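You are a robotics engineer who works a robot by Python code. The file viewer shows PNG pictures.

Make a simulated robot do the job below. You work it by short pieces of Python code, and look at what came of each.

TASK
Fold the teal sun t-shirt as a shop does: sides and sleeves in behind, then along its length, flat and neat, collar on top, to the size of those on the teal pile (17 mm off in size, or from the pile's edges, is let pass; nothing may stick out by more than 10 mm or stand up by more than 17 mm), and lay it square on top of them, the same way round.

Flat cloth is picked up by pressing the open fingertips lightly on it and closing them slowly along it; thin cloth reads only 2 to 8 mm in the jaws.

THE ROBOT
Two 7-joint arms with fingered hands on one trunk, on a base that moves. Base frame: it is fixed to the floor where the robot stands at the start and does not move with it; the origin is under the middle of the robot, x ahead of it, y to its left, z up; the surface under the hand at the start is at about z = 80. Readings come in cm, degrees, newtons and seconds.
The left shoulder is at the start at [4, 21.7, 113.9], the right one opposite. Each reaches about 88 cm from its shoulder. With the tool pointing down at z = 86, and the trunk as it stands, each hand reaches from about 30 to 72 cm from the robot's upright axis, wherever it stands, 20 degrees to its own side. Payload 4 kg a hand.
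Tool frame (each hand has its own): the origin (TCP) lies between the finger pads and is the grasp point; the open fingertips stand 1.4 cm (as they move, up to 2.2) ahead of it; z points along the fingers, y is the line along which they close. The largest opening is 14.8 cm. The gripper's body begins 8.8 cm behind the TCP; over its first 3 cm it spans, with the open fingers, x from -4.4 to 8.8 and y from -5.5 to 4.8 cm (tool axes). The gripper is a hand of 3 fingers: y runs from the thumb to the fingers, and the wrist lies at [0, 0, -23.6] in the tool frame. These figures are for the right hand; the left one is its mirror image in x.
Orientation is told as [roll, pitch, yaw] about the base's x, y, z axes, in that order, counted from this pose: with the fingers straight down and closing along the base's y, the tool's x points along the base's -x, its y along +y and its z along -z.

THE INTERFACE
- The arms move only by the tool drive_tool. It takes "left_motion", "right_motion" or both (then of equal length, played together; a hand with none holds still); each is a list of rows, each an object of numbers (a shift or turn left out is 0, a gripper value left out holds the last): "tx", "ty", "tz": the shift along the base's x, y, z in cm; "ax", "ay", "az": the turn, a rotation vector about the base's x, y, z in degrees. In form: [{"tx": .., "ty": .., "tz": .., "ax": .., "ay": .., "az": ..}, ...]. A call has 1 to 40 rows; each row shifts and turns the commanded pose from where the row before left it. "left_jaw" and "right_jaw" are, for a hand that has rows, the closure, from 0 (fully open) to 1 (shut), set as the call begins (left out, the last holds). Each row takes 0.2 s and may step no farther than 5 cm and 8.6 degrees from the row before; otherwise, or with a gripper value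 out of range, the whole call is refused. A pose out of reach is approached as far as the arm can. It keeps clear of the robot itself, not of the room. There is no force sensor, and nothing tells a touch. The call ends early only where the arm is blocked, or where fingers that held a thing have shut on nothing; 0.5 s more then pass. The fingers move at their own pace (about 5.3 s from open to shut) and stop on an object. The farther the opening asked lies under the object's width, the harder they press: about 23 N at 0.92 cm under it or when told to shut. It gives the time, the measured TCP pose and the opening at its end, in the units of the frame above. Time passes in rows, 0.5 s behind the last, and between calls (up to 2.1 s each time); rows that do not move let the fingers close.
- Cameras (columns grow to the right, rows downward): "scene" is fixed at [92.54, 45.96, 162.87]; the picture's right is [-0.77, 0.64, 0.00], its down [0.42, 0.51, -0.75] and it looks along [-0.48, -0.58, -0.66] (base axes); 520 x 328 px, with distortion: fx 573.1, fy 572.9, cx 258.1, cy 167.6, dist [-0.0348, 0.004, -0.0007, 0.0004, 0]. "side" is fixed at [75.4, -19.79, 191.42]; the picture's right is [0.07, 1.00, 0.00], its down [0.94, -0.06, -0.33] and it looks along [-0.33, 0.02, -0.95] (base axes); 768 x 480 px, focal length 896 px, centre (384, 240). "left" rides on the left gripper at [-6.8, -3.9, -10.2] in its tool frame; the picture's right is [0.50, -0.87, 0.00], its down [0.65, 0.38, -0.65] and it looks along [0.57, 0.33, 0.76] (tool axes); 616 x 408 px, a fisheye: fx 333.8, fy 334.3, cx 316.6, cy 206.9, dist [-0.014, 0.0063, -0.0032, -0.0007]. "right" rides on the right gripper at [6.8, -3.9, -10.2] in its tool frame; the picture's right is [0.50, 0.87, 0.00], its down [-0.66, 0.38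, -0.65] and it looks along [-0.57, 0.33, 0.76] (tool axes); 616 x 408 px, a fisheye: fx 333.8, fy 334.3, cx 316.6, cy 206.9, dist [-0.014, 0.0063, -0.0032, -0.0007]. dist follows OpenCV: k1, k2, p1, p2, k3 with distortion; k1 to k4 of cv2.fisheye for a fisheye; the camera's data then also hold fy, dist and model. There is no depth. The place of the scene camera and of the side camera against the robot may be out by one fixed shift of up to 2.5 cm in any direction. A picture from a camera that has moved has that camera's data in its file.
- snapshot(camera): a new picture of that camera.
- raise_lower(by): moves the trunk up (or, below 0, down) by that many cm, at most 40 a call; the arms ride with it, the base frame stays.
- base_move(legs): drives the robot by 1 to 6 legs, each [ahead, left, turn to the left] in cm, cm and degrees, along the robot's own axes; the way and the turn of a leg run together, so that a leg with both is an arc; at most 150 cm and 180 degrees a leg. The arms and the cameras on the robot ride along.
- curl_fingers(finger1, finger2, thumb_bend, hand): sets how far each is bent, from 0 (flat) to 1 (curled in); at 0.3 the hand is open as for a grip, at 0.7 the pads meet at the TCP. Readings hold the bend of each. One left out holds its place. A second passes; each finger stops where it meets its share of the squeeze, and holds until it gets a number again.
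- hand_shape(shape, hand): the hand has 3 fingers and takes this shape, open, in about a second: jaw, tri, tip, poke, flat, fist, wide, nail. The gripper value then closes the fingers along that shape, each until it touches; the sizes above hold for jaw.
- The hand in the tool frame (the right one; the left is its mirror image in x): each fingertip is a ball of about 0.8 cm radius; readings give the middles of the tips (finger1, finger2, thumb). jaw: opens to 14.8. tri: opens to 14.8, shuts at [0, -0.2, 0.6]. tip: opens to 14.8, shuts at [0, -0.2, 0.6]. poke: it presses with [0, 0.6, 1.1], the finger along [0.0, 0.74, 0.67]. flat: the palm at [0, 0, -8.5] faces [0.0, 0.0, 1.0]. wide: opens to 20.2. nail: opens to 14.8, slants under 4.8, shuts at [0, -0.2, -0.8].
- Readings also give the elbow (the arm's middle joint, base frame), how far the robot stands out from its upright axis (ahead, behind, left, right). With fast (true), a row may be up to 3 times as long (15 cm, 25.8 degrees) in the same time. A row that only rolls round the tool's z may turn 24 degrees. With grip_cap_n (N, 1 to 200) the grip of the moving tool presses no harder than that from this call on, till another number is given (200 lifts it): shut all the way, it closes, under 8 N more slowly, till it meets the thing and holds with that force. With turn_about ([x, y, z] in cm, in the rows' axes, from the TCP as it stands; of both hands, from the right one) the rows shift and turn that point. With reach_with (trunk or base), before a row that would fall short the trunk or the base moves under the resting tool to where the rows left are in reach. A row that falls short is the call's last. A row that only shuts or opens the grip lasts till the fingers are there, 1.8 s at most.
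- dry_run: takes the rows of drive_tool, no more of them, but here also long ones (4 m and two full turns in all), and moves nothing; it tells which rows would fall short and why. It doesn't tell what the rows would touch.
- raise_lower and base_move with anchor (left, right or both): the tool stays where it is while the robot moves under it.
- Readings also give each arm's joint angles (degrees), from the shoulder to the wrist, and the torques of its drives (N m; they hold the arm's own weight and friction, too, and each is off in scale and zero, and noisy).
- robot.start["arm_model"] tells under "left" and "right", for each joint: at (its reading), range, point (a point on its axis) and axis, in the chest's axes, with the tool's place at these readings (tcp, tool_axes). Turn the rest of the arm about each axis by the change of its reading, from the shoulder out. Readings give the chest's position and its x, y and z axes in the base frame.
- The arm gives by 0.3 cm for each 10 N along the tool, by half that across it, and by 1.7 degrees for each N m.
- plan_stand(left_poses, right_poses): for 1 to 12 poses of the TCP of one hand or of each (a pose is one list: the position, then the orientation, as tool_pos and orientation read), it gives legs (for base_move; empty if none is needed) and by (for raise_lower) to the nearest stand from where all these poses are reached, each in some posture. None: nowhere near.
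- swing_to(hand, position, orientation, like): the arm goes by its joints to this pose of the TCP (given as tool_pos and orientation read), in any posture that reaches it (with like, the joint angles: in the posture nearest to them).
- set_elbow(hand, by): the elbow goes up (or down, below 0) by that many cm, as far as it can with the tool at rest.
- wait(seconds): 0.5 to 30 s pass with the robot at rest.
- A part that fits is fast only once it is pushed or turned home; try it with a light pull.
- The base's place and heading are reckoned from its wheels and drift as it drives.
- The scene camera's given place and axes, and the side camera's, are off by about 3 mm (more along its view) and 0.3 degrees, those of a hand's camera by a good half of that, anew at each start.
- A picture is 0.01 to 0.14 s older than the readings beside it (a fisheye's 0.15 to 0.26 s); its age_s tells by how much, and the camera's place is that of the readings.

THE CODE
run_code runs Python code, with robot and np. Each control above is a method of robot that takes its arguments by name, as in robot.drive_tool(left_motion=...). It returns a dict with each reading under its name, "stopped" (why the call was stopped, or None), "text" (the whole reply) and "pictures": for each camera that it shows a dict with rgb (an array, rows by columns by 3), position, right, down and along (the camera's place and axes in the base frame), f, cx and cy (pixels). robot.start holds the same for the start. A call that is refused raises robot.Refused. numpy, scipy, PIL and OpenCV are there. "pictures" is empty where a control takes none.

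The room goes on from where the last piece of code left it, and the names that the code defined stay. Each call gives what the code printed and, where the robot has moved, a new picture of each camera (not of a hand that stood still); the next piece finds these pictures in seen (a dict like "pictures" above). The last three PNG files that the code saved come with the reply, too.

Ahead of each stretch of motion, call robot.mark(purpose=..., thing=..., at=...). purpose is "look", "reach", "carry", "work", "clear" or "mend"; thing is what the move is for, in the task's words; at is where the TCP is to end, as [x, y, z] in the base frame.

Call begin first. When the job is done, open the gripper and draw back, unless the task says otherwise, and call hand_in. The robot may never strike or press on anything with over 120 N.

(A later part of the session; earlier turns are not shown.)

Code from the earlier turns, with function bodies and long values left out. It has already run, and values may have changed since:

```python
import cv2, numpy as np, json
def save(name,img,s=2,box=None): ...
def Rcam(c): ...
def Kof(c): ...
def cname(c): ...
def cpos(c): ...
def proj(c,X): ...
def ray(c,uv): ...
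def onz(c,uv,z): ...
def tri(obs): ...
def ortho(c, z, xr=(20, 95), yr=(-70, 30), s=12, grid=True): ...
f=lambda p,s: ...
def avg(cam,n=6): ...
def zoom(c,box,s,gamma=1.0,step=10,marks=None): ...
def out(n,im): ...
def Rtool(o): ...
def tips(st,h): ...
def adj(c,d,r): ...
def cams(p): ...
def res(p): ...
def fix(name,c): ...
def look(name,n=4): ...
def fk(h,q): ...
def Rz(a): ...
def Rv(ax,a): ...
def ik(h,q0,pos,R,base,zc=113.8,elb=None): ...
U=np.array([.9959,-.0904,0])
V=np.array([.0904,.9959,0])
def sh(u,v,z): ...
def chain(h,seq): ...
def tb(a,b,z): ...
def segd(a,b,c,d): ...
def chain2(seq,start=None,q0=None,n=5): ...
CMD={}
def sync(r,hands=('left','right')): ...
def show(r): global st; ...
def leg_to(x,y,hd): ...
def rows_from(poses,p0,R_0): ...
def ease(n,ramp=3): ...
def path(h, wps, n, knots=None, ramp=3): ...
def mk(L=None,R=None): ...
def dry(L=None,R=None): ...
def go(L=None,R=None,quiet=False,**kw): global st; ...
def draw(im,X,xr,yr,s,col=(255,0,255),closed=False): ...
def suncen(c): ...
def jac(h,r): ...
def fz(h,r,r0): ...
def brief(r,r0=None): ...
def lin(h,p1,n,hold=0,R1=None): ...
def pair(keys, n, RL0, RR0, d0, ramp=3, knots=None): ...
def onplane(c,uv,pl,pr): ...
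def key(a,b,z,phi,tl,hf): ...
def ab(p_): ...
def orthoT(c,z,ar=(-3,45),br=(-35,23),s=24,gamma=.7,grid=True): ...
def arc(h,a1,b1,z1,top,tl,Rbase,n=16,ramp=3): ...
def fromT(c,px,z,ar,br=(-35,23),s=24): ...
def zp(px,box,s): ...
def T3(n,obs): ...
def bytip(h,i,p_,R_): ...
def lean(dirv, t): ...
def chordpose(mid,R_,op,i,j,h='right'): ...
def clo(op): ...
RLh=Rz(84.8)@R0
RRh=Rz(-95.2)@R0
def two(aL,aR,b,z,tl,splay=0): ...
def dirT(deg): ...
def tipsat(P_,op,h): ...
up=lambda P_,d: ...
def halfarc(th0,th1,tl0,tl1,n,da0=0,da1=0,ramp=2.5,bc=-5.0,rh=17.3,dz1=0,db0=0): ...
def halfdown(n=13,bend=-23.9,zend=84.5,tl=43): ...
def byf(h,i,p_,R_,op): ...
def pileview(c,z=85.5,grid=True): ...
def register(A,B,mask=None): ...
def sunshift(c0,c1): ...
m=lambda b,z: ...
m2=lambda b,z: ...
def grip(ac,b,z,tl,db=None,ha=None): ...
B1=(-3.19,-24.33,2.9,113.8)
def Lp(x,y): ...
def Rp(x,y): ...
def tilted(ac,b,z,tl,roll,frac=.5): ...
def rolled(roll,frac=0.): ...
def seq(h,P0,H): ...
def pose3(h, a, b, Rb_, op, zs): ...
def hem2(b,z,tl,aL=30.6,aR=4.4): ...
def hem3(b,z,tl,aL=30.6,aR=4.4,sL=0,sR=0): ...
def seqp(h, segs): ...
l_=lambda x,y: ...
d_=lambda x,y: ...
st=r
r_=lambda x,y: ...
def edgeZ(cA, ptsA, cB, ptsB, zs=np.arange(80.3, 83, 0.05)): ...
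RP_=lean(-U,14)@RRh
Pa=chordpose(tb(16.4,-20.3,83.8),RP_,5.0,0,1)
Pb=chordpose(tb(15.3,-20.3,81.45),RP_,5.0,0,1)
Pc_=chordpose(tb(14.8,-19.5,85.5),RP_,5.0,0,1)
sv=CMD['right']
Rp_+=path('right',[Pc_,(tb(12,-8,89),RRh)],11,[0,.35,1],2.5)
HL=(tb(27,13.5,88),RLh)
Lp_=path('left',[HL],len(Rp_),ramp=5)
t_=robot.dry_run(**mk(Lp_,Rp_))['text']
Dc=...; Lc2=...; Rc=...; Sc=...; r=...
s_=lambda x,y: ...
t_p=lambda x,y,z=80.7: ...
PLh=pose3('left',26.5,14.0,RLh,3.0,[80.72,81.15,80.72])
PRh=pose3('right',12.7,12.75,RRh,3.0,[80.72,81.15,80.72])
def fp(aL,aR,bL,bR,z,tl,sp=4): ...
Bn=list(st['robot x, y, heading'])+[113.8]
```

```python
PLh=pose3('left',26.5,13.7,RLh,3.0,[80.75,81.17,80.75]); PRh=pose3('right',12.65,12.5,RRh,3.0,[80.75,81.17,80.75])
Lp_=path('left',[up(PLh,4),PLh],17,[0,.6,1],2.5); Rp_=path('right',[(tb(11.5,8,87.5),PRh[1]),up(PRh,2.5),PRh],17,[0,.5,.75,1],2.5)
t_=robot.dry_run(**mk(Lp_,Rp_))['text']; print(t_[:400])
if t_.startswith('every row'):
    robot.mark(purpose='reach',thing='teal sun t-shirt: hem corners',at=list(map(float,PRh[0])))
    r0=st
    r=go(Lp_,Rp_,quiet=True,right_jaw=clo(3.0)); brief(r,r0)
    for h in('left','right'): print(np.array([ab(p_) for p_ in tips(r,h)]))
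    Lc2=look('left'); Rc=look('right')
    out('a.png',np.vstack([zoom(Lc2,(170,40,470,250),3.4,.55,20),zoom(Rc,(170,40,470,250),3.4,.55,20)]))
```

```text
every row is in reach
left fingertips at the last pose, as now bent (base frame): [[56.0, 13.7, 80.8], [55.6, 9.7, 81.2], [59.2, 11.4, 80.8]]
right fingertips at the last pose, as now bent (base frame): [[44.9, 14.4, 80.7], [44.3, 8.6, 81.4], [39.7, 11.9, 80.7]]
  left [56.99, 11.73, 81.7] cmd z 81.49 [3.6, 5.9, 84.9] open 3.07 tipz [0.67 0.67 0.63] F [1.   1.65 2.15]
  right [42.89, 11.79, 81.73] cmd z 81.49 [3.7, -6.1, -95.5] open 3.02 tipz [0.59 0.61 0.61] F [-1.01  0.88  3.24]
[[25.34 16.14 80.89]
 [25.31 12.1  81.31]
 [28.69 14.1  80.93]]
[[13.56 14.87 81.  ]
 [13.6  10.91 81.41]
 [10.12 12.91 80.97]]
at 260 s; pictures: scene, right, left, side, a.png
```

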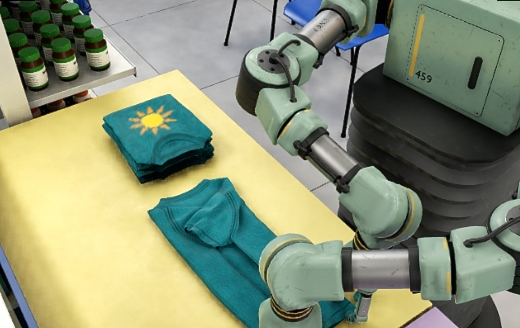

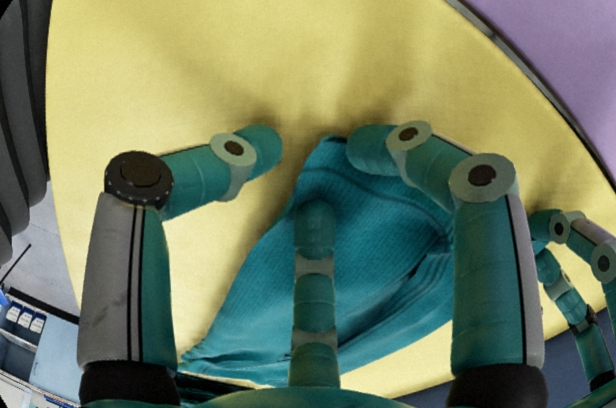

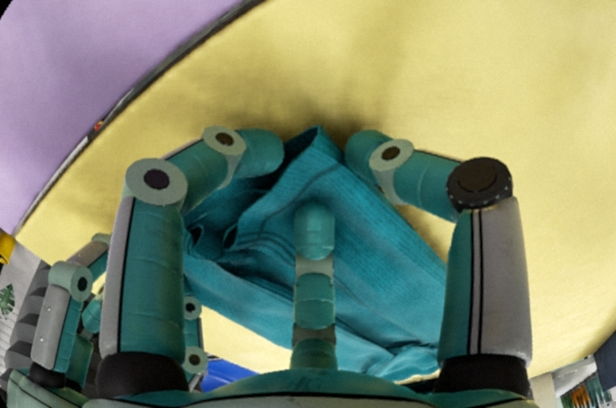

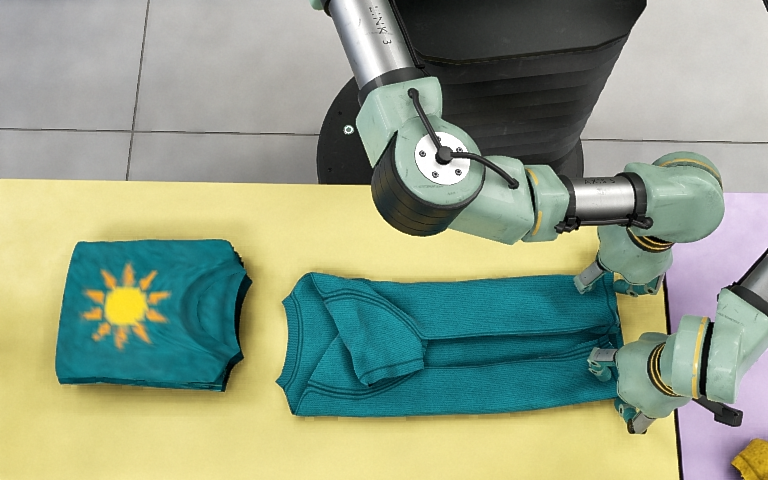

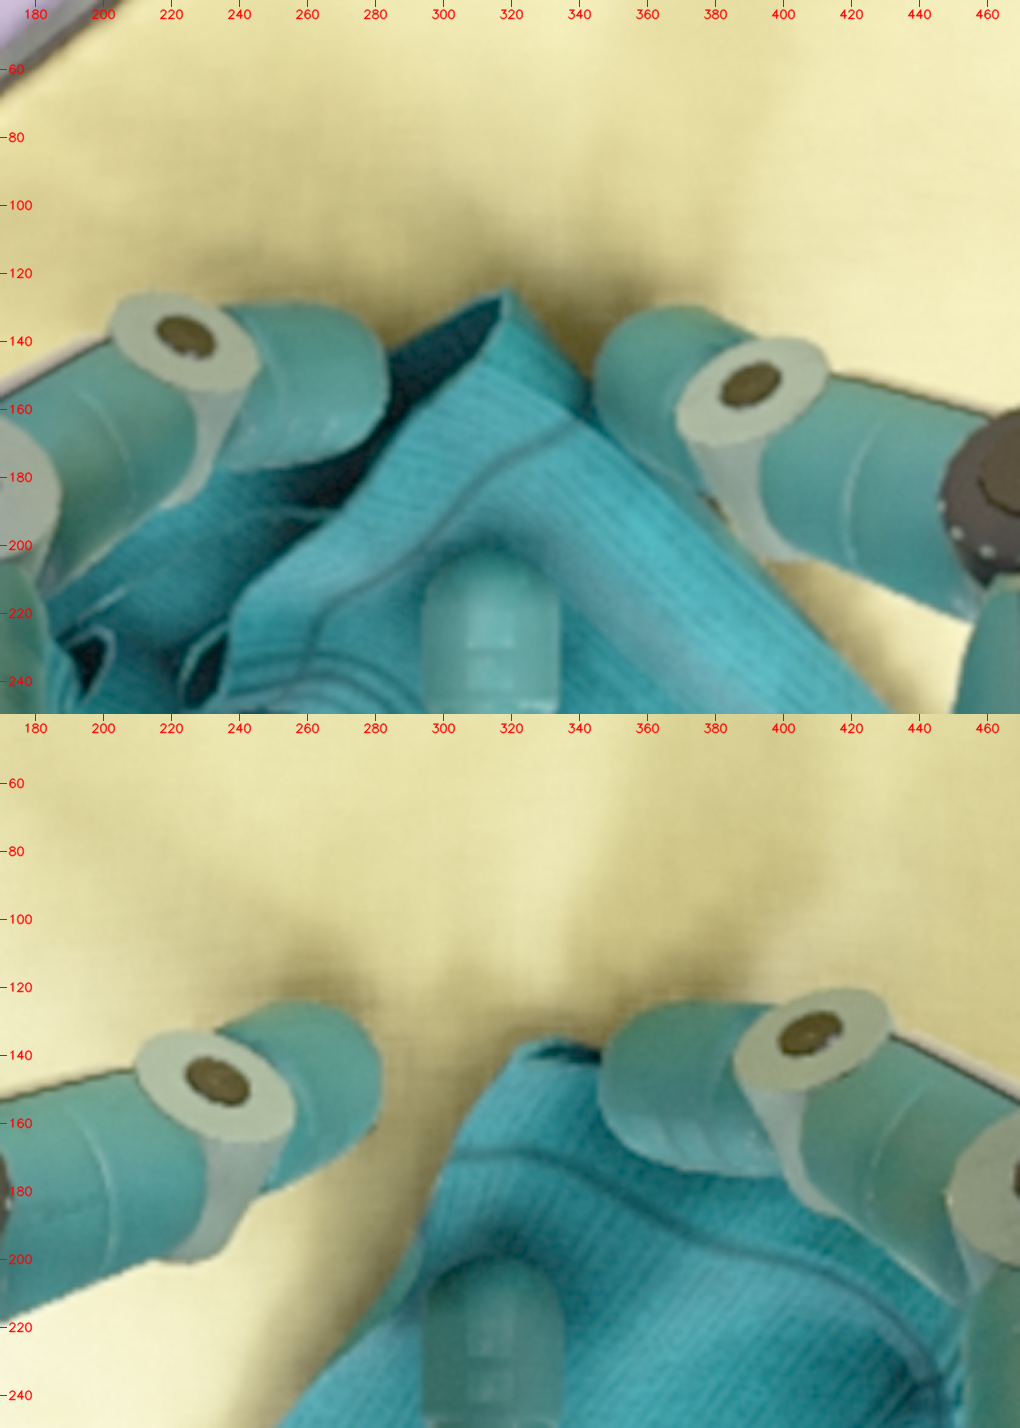

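```python
def fp(aL,aR,bL,bR,z,tl,sL=2,sR=10): return (tb(aL,bL,z),lean(V,tl)@lean(-U,sL)@RLh),(tb(aR,bR,z),lean(V,tl)@lean(U,sR)@RRh)
robot.mark(purpose='work',thing='teal sun t-shirt: fold along its length',at=list(map(float,tb(14.6,-21.5,83.5))))
r=go(lin('left',PLh[0]+[0,0,.05],2,6),lin('right',PRh[0]+[0,0,.05],2,6),quiet=True,left_jaw=1,right_jaw=1); brief(r,r0)
F=fp(28.8,14.4,16.6,16.7,83.0,-3)
Lp_=path('left',[F[0]],9); Rp_=path('right',[F[1]],9)
t_=robot.dry_run(**mk(Lp_,Rp_))['text']; print(t_[:400])
if t_.startswith('every row'):
    r=go(Lp_,Rp_,quiet=True); brief(r,r0)
    Sc=look('scene',6); Dc=look('side'); Rc=look('right'); Lc2=look('left')
    out('a.png',np.vstack([zoom(Lc2,(0,0,616,408),1.6,.6,20),zoom(Rc,(0,0,616,408),1.6,.6,20)]))
    out('c.png',orthoT(Dc,80.7,(0,36),(-30,22),23))
```

```text
left [57.04, 11.69, 81.75] cmd z 81.54 [3.5, 5.9, 84.9] open 0.0 tipz [0.68 0.5  0.73] F [ 2.56 -0.32  2.36]
  right [42.95, 11.81, 81.78] cmd z 81.54 [3.9, -6.0, -95.5] open 0.0 tipz [0.68 0.71 0.69] F [0.67 1.31 3.15]
every row is in reach
left fingertips at the last pose, as now bent (base frame): [[58.9, 14.9, 82.4], [58.9, 13.4, 82.6], [60.1, 14.2, 82.3]]
right fingertips at the last pose, as now bent (base frame): [[45.8, 16.4, 82.4], [45.5, 15.0, 82.5], [44.4, 15.7, 82.2]]
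  left [59.51, 14.32, 83.08] cmd z 83.00 [2.2, 3.1, 84.7] open 0.0 tipz [0.72 0.54 0.73] F [ 0.81 -0.3  -0.04]
  right [45.04, 15.64, 83.07] cmd z 83.00 [10.0, -3.1, -95.3] open 0.0 tipz [0.71 0.71 0.69] F [-0.33  1.78 -2.4 ]
at 267 s; pictures: scene, right, left, side, a.png, c.png
```

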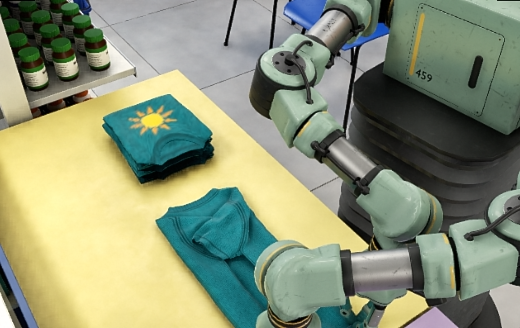

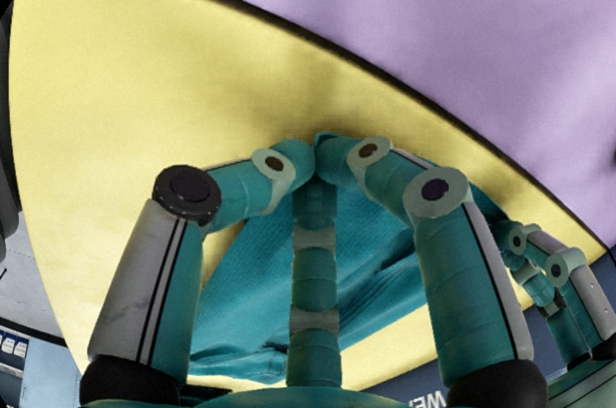

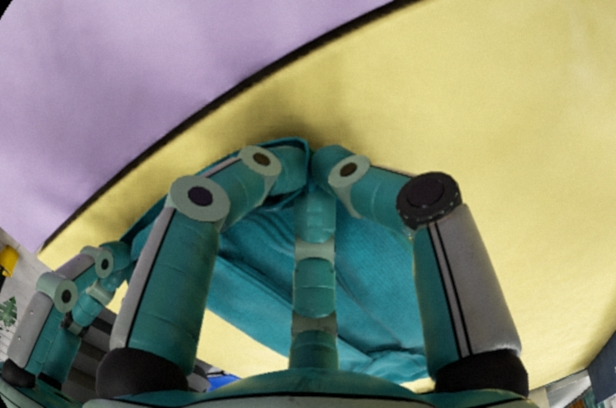

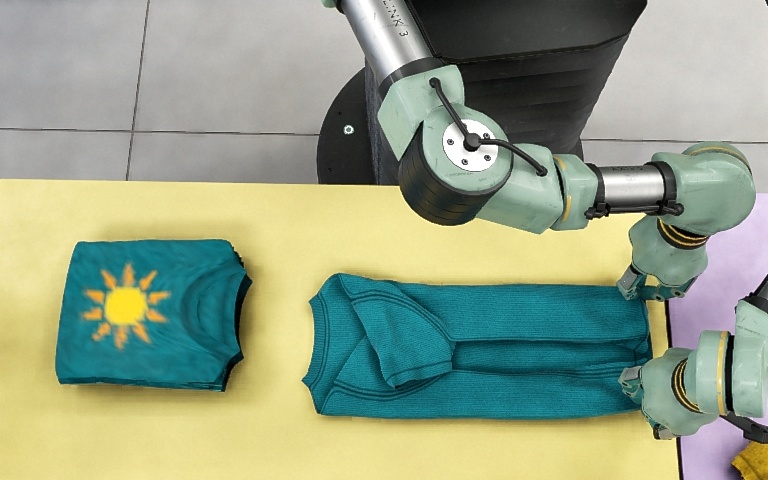

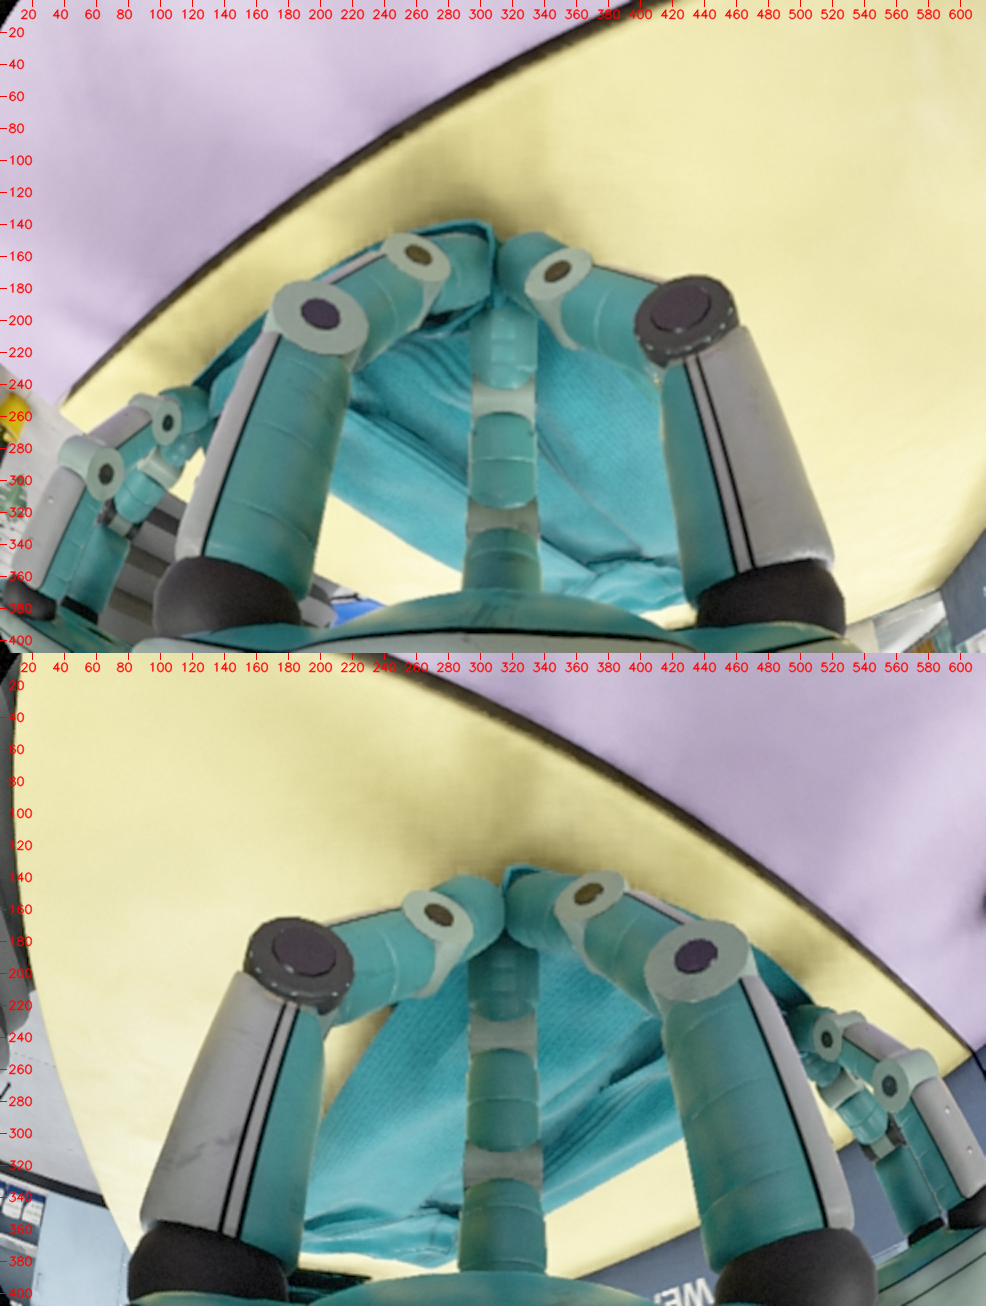

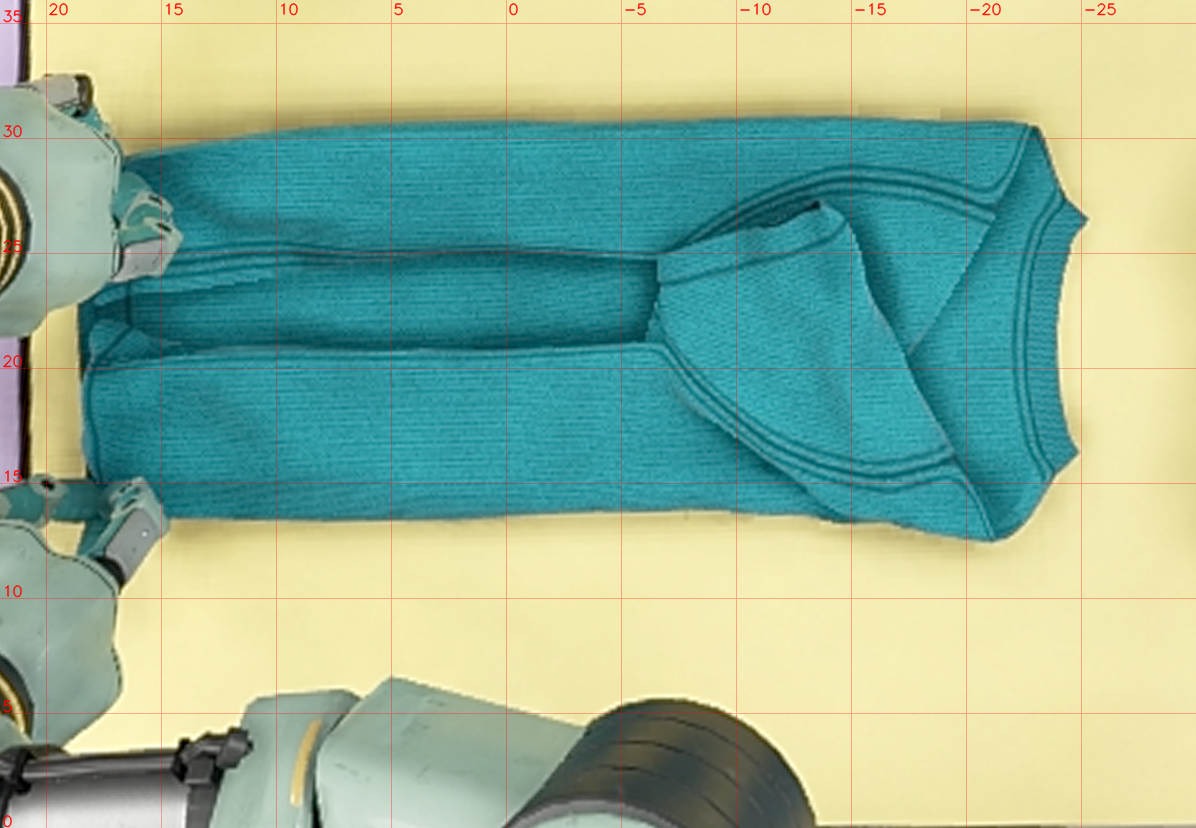

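```python
for B4 in [(-3.0,-20,-12,113.8),(-3.3,-22,-10,113.8)]:
    print(B4,ab(np.array([B4[0],B4[1],0])))
    chain2([('up',*fp(28.8,14.4,11,11,93,5),Bn),('top',*fp(28.8,14.4,-4,-4,98,17),Bn),('base',*fp(28.8,14.4,-4,-4,98,17),B4),('land',*fp(28.6,14.2,-19.6,-19.3,84.5,42),B4),('pinE',*fp(29.5,13.6,-21.7,-21.5,82,-10,-5,-5),B4),('lift',*fp(29.5,13.6,-12,-12,106,0),B4)])
```

```text
(-3.0, -20, -12, 113.8) [-30.41 -22.84   0.  ]
up    left   [ 103.    4. -114.   57. -100.  100.   10.] err 0.0/0.0 elb [ 38.  24. 121.] reach 59.4 gap 11/11
up    right  [ 104.    5. -103.  101. -115.   88. -101.] err 0.0/0.0 elb [ 40. -19. 122.] reach 46.2 gap 11/11
top   left   [  97.  -23.  -90.   28. -145.  133.   -8.] err 1.5/1.5 elb [ 35.   7. 118.] reach 63.8 gap 11/9
top   right  [ 109.   37. -102.  125. -111.   77. -103.] err 0.0/0.0 elb [ 35. -39. 124.] reach 35.7 gap 11/9
base  left   [ 109.   27. -114.   76. -117.  116.   12.] err 0.0/0.0 elb [ 40.   8. 124.] reach 54.7 gap 13/10
base  right  [ 106.  -12.  -98.   83. -104.   75. -110.] err 0.0/0.0 elb [ 32. -39. 124.] reach 52.4 gap 13/10
land  left   [  85.  -17. -127.   24. -134.  130.   -1.] err 0.0/0.0 elb [ 36. -19. 109.] reach 64.1 gap 12/12
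land  right  [  91.   21. -116.  111. -120.   28.  -88.] err 0.0/0.0 elb [ 28. -60. 114.] reach 42.2 gap 12/12
pinE  left   [  93.   20. -114.   77.  -99.   68.   43.] err 0.0/0.0 elb [ 42.   3. 115.] reach 54.4 gap 10/10
pinE  right  [  95.   -7. -114.   81. -105.   92. -130.] err 0.0/0.0 elb [ 33. -42. 116.] reach 53.1 gap 10/10
lift  left   [ 116.   23. -112.   66.  -99.  112.    9.] err 0.0/0.0 elb [ 39.   5. 128.] reach 57.4 gap 13/11
lift  right  [ 115.  -10.  -92.   82. -107.  105. -128.] err 0.0/0.0 elb [ 30. -40. 129.] reach 52.9 gap 13/11
(-3.3, -22, -10, 113.8) [-30.53 -24.86   0.  ]
up    left   [ 103.    4. -114.   57. -100.  100.   10.] err 0.0/0.0 elb [ 38.  24. 121.] reach 59.4 gap 11/11
up    right  [ 104.    5. -103.  101. -115.   88. -101.] err 0.0/0.0 elb [ 40. -19. 122.] reach 46.2 gap 11/11
top   left   [  97.  -23.  -90.   28. -145.  133.   -8.] err 1.5/1.5 elb [ 35.   7. 118.] reach 63.8 gap 11/9
top   right  [ 109.   37. -102.  125. -111.   77. -103.] err 0.0/0.0 elb [ 35. -39. 124.] reach 35.7 gap 11/9
base  left   [ 109.   26. -115.   74. -117.  116.    9.] err 0.0/0.0 elb [ 39.   7. 124.] reach 55.2 gap 13/10
base  right  [ 106.  -13.  -98.   81. -103.   76. -110.] err 0.0/0.0 elb [ 32. -39. 123.] reach 53.2 gap 13/10
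land  left   [  86.  -16. -127.   27. -133.  129.   -0.] err 0.0/0.0 elb [ 36. -19. 110.] reach 63.9 gap 12/12
land  right  [  91.   21. -116.  111. -125.   29.  -82.] err 0.0/0.0 elb [ 30. -60. 113.] reach 42.1 gap 12/12
pinE  left   [  93.   19. -114.   75.  -98.   68.   40.] err 0.0/0.0 elb [ 41.   2. 115.] reach 54.7 gap 10/10
pinE  right  [  95.   -8. -114.   79. -105.   92. -129.] err 0.0/0.0 elb [ 33. -43. 116.] reach 53.6 gap 10/10
lift  left   [ 116.   22. -112.   64.  -99.  112.    6.] err 0.0/0.0 elb [ 38.   4. 128.] reach 57.9 gap 12/11
lift  right  [ 115.  -11.  -92.   80. -107.  105. -128.] err 0.0/0.0 elb [ 30. -40. 129.] reach 53.7 gap 12/11
at 267 s; pictures: none, as the robot has not moved
```

```python
B4=(-2.8,-19.5,-13,113.8); print(ab(np.array([B4[0],B4[1],0])))
T_=fp(28.8,14.4,0.5,0.5,98,10,-3,8)
chain2([('up',*fp(28.8,14.4,11,11,93,3),Bn),('top',*T_,Bn),('base',*T_,B4),('land',*fp(28.6,14.2,-19.6,-19.3,84.5,38,0,8),B4)])
H=[fp(28.8,14.4,14.6,14.7,88.5,0,1,10),fp(28.8,14.4,9,9,95,5,-1,9),T_]
Lp_=path('left',[x[0] for x in H],15); Rp_=path('right',[x[1] for x in H],15); dry(Lp_,Rp_)
```

```text
[-30.26 -22.33   0.  ]
up    left   [ 103.    5. -114.   58.  -98.   98.   10.] err 0.0/0.0 elb [ 38.  24. 121.] reach 59.2 gap 11/11
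up    right  [ 104.    3. -103.   99. -115.   90. -103.] err 0.0/0.0 elb [ 40. -18. 122.] reach 46.7 gap 11/11
top   left   [ 106.  -12. -111.   47. -106.  108.   12.] err 0.0/0.0 elb [ 37.  14. 123.] reach 61.3 gap 11/11
top   right  [ 108.   25.  -99.  116. -110.   86. -105.] err 0.0/0.0 elb [ 38. -32. 124.] reach 39.7 gap 11/11
base  left   [ 112.   39. -114.   86. -115.  107.   16.] err 0.0/0.0 elb [ 38.  15. 124.] reach 51.5 gap 12/11
base  right  [ 101.  -23.  -90.   68. -113.   93. -124.] err 0.6/0.6 elb [ 31. -32. 120.] reach 57.1 gap 12/11
land  left   [  90.  -10. -125.   41. -127.  123.   13.] err 0.0/0.0 elb [ 39. -16. 112.] reach 62.3 gap 13/13
land  right  [  92.   19. -115.  109. -111.   32.  -98.] err 0.0/0.0 elb [ 29. -59. 114.] reach 43.0 gap 13/13
every row is in reach
left fingertips at the last pose, as now bent (base frame): [[57.4, -1.0, 97.4], [57.4, -2.6, 97.4], [58.8, -1.7, 97.4]]
right fingertips at the last pose, as now bent (base frame): [[44.2, 0.4, 97.6], [44.0, -1.0, 97.3], [42.9, -0.3, 97.2]]
at 267 s; pictures: scene, side
```

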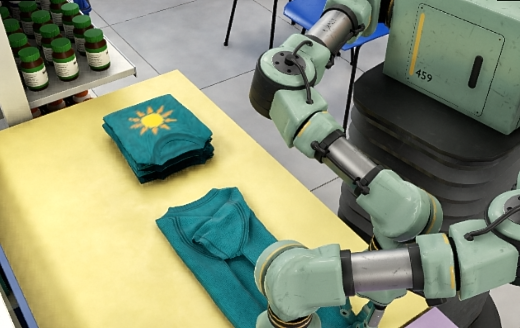

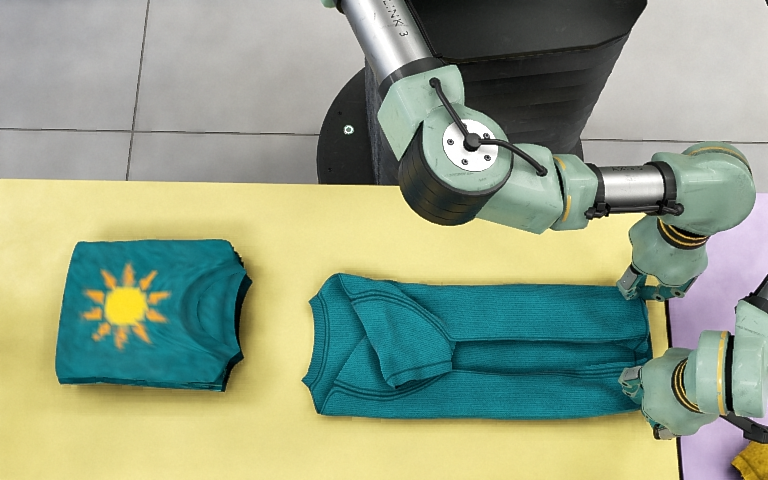

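```python
B4=(-2.9,-18.5,-12,113.8)
T_=fp(28.8,14.4,-1,-1,98,11,-3,8)
H=[fp(28.8,14.4,14.4,14.5,88.5,0,1,10),fp(28.8,14.4,8.3,8.3,95.2,5,-1,9),T_]
Lp_=path('left',[x[0] for x in H],15); Rp_=path('right',[x[1] for x in H],15)
chain2([('top',*T_,Bn),('base',*T_,B4)])
t_=robot.dry_run(**mk(Lp_,Rp_))['text']; print(t_[:100])
if t_.startswith('every row'):
    r=go(Lp_,Rp_,quiet=True)
    lg=leg_to(*B4[:3]); print(lg)
    r=robot.base_move(legs=[lg],anchor='both'); sync(r); show(r)
    H=[fp(28.7,14.3,-10.8,-10.7,94,21,-2,8),fp(28.6,14.2,-17.3,-17.1,88.3,32,-1,8),fp(28.6,14.1,-19.4,-19.1,84.6,39,0,8)]
    Lp_=path('left',[x[0] for x in H],14,[0,.42,.8,1],2.5); Rp_=path('right',[x[1] for x in H],14,[0,.42,.8,1],2.5)
    t_=robot.dry_run(**mk(Lp_,Rp_))['text']; print(t_[:400])
    if t_.startswith('every row') and not r['stopped']:
        r=go(Lp_,Rp_,quiet=True); brief(r)
    Sc=look('scene',8); Dc=look('side'); Rc=look('right'); Lc2=look('left')
    out('a.png',np.vstack([zoom(Lc2,(0,0,616,408),1.6,.6,20),zoom(Rc,(0,0,616,408),1.6,.6,20)]))
    out('b.png',zoom(Sc,(130,150,330,310),5.5,.6,10))
    out('c.png',orthoT(Dc,81.5,(5,36),(-32,4),30))
```

```text
top   left   [ 105.  -15. -111.   43. -107.  110.   10.] err 0.0/0.0 elb [ 37.  12. 122.] reach 62.1 gap 10/10
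top   right  [ 109.   28. -100.  119. -110.   85. -106.] err 0.0/0.0 elb [ 37. -34. 124.] reach 38.8 gap 10/10
base  left   [ 111.   34. -113.   84. -115.  108.   18.] err 0.0/0.0 elb [ 39.  14. 124.] reach 52.2 gap 12/11
base  right  [ 107.  -19.  -97.   73. -102.   84. -119.] err 0.0/0.0 elb [ 31. -33. 123.] reach 55.7 gap 12/11
every row is in reach
left fingertips at the last pose, as now bent (base frame): [[57.3, -2.5, 97.5
[-1.11, -18.85, -15.1]
t 276.1 stopped None base [-2.75, -18.28, -12.2] chest z 114.35
  left [57.86, -2.77, 98.03] [-3.1, -10.9, 84.9] cmd [57.86 -2.77 98.03] open 0.0 bend [0.69, 0.69, 0.7]
    q [110.1, 36.4, -110.8, 86.3, -117.7, 109.0, 18.2] tq [10.92, -1.97, 10.58, -2.17, 0.04, 0.01, -0.14] elb [38.5, 14.7, 124.1]
    tips [[-0.6, 0.67, 0.76], [0.97, 0.57, 0.53], [0.02, -0.7, 0.73]] z [97.36 97.3  97.35]
  right [43.5, -1.51, 98.05] [8.0, 10.9, -95.3] cmd [43.5  -1.51 98.05] open 0.0 bend [0.69, 0.69, 0.7]
    q [101.0, -19.5, -89.7, 73.0, -114.8, 93.7, -120.9] tq [14.93, 2.23, 5.8, -0.59, 0.07, -0.2, -0.25] elb [31.7, -32.6, 120.8]
    tips [[0.89, 0.38, 0.71], [-0.77, 0.4, 0.62], [0.02, -0.85, 0.69]] z [97.58 97.36 97.27]
every row is in reach
left fingertips at the last pose, as now bent (base frame): [[55.5, -21.1, 84.4], [55.5, -22.5, 83.6], [56.8, -21.7, 84.1]]
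right fingertips at the last pose, as now bent (base frame): [[42.2, -19.5, 84.6], [42.1, -20.7, 83.7], [41.0, -19.9, 84.0]]
  left [56.13, -22.09, 84.64] cmd z 84.60 [-0.1, -39.1, 85.0] open 0.0 tipz [0.76 0.47 0.73] F 
  right [41.65, -20.52, 84.62] cmd z 84.60 [7.9, 39.0, -95.5] open 0.0 tipz [0.65 0.82 0.69] F
at 280 s; pictures: scene, right, left, side, a.png, b.png, c.png
```

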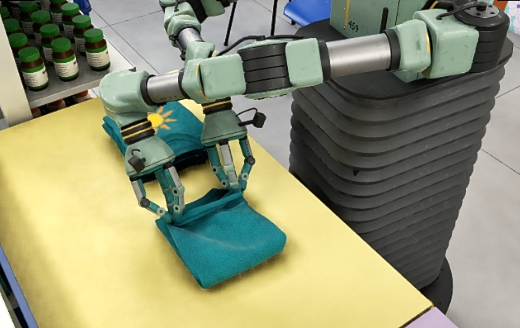

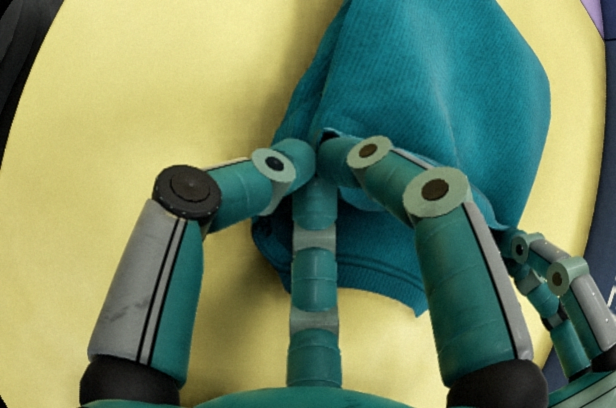

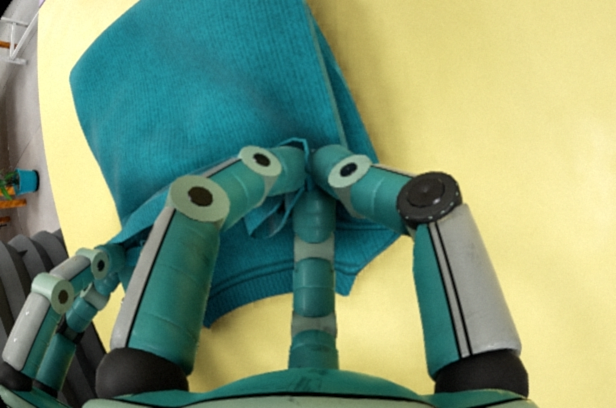

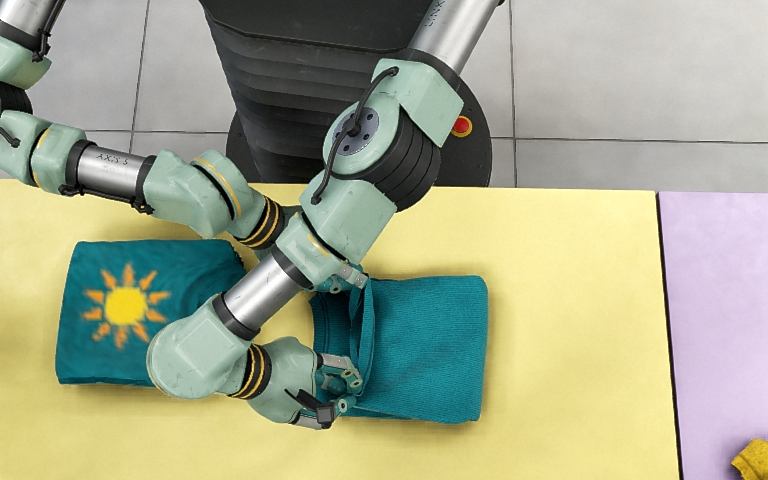

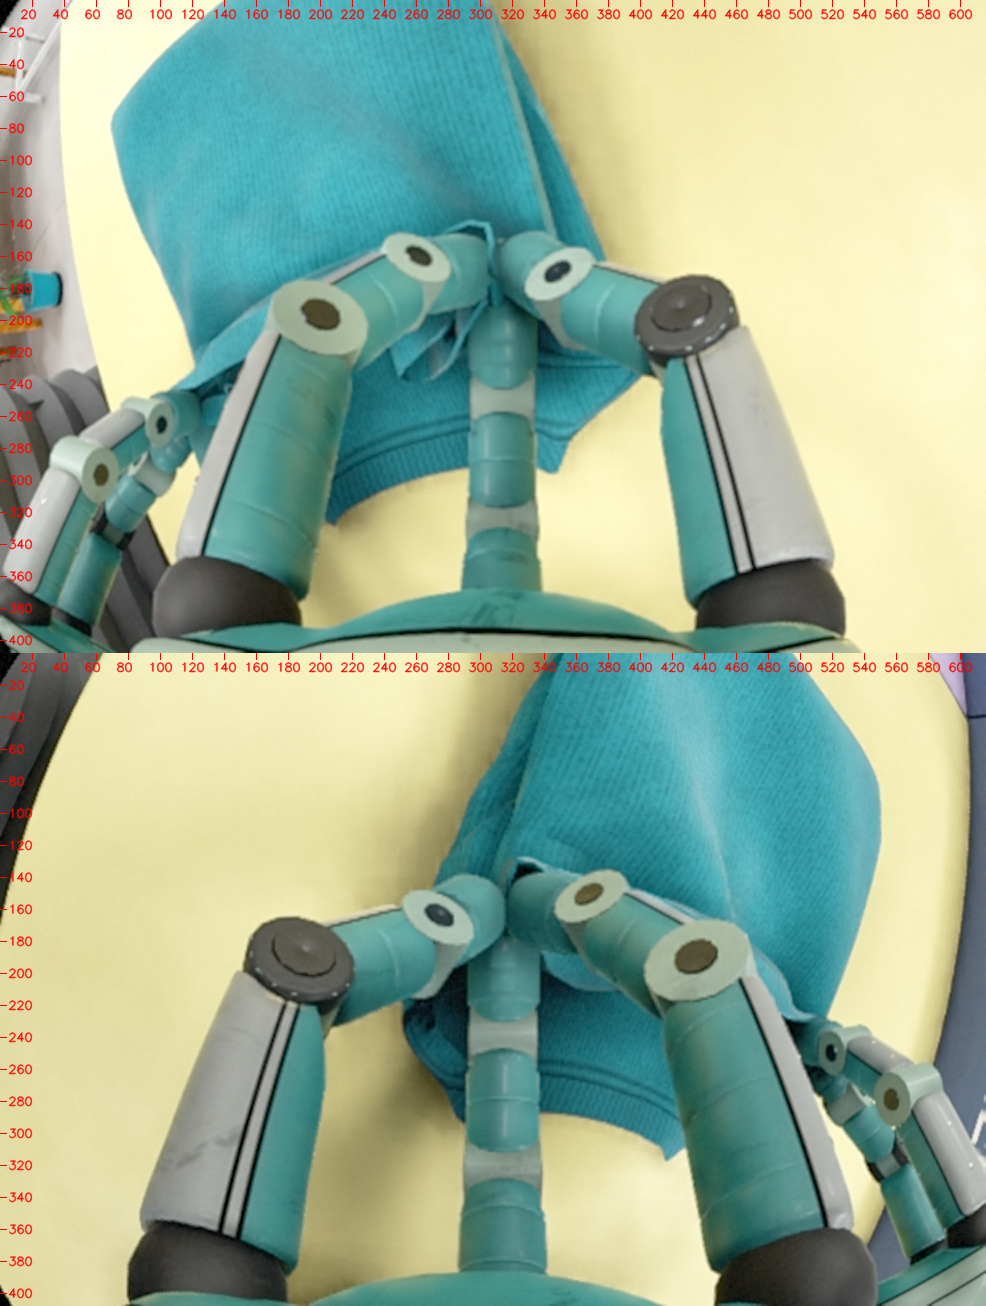

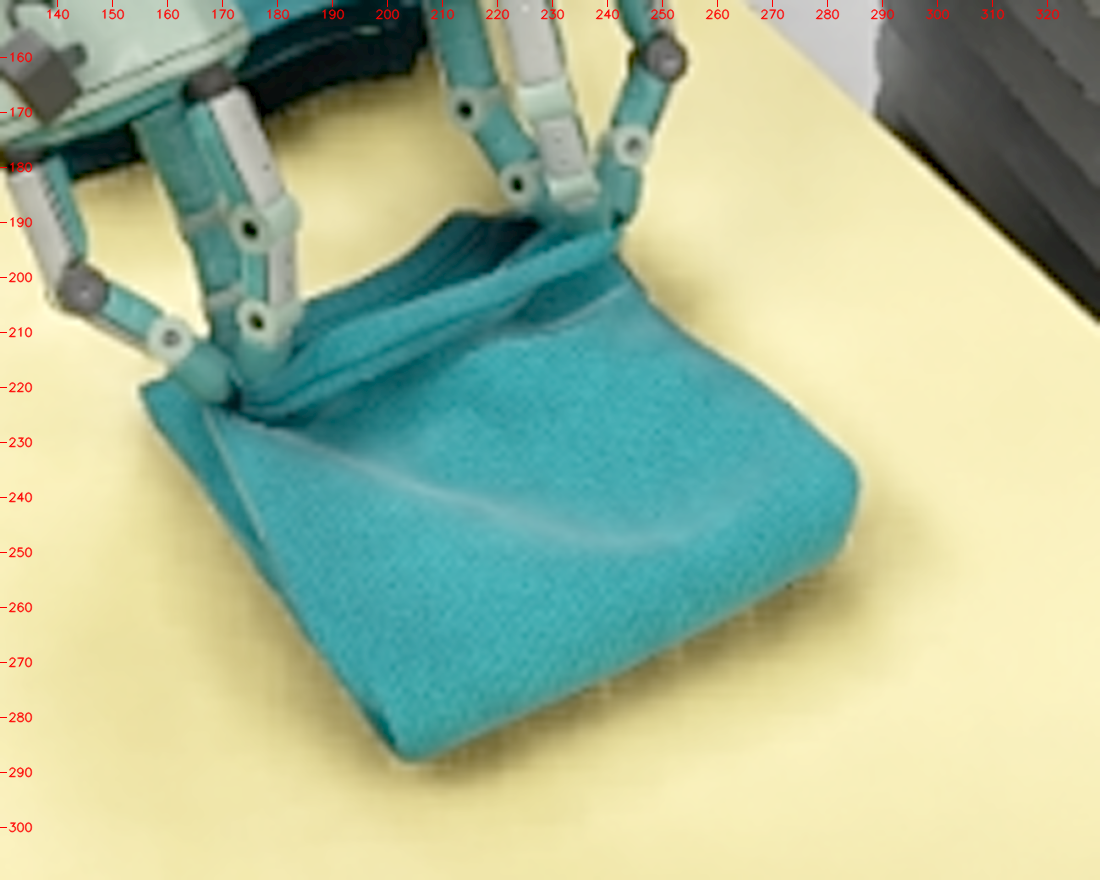

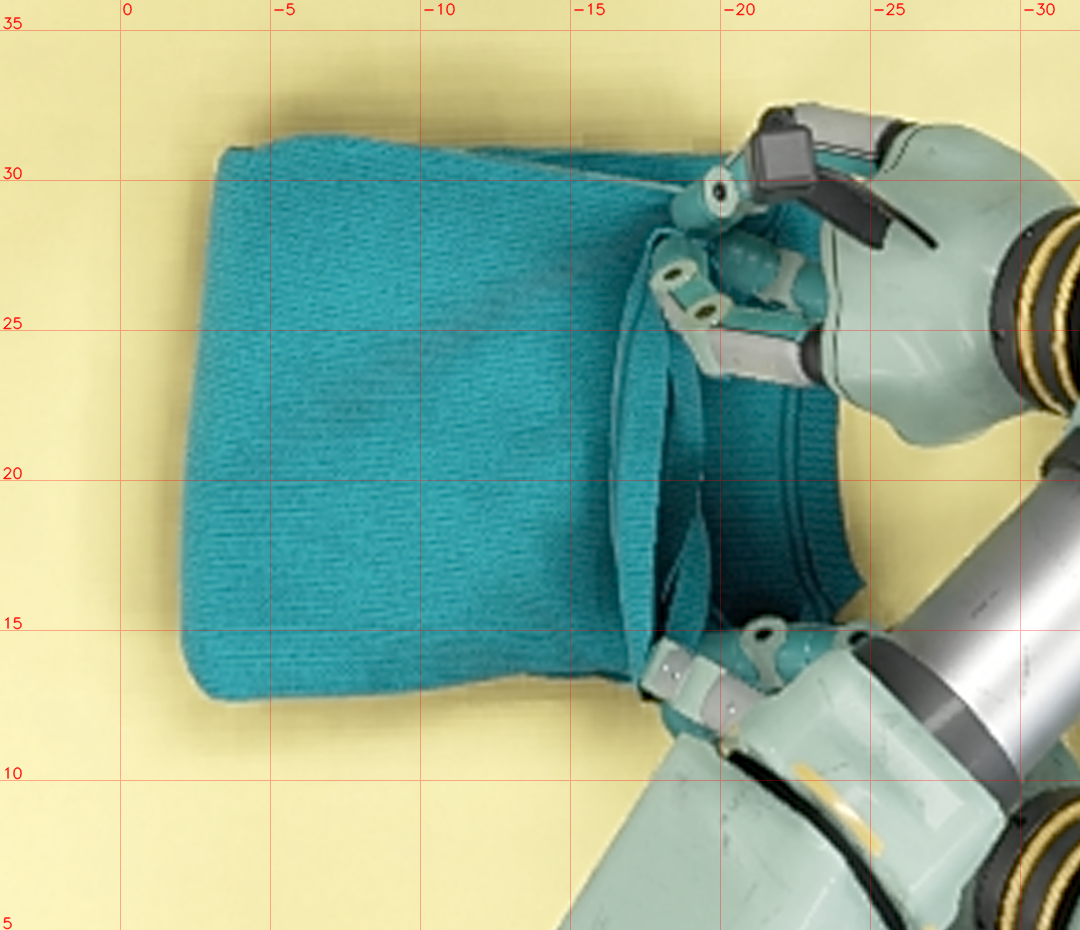

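```python
A_=fp(28.8,14.2,-19.8,-19.9,83.8,36,0,8)
r=go(path('left',[A_[0]],3,ramp=1.5),path('right',[A_[1]],3,ramp=1.5),quiet=True)
B_=fp(29.4,13.6,-22.2,-22.3,84.0,23,0,6); C_=fp(29.6,13.4,-22.6,-22.7,87,10,0,4); D_=fp(29.8,13.3,-19.5,-19.3,88,-6,-2,0)
Lp_=seqp('left',[([B_[0]],8,None,2),([C_[0],D_[0]],10,None,2.5)]); Rp_=seqp('right',[([B_[1]],8,None,2),([C_[1],D_[1]],10,None,2.5)])
t_=robot.dry_run(**mk(Lp_,Rp_))['text']; print(t_[:400])
if t_.startswith('every row'):
    robot.mark(purpose='reach',thing='teal sun t-shirt: shoulder corners, all layers',at=list(map(float,D_[1][0])))
    r=go(Lp_,Rp_,quiet=True,left_jaw=clo(4.8),right_jaw=clo(4.8)); brief(r)
    Sc=look('scene',8); Dc=look('side'); Rc=look('right'); Lc2=look('left')
    out('a.png',np.vstack([zoom(Lc2,(0,0,616,408),1.6,.6,20),zoom(Rc,(0,0,616,408),1.6,.6,20)]))
    out('b.png',zoom(Sc,(130,150,330,310),5.5,.6,10))
    out('c.png',orthoT(Dc,81.5,(5,36),(-32,4),30))
```

```text
every row is in reach
left fingertips at the last pose, as now bent (base frame): [[56.6, -21.7, 87.2], [56.6, -23.3, 87.6], [58.0, -22.4, 87.4]]
right fingertips at the last pose, as now bent (base frame): [[41.4, -19.9, 87.2], [41.1, -21.4, 87.3], [40.0, -20.6, 87.3]]
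  left [57.28, -22.28, 88.06] cmd z 88.00 [-2.0, 6.0, 84.9] open 4.8 tipz [0.68 0.52 0.65] F 
  right [40.76, -20.57, 87.97] cmd z 88.00 [0.1, -6.1, -95.3] open 4.89 tipz [0.57 0.62 0.6 ] F
at 286 s; pictures: scene, right, left, side, a.png, b.png, c.png
```

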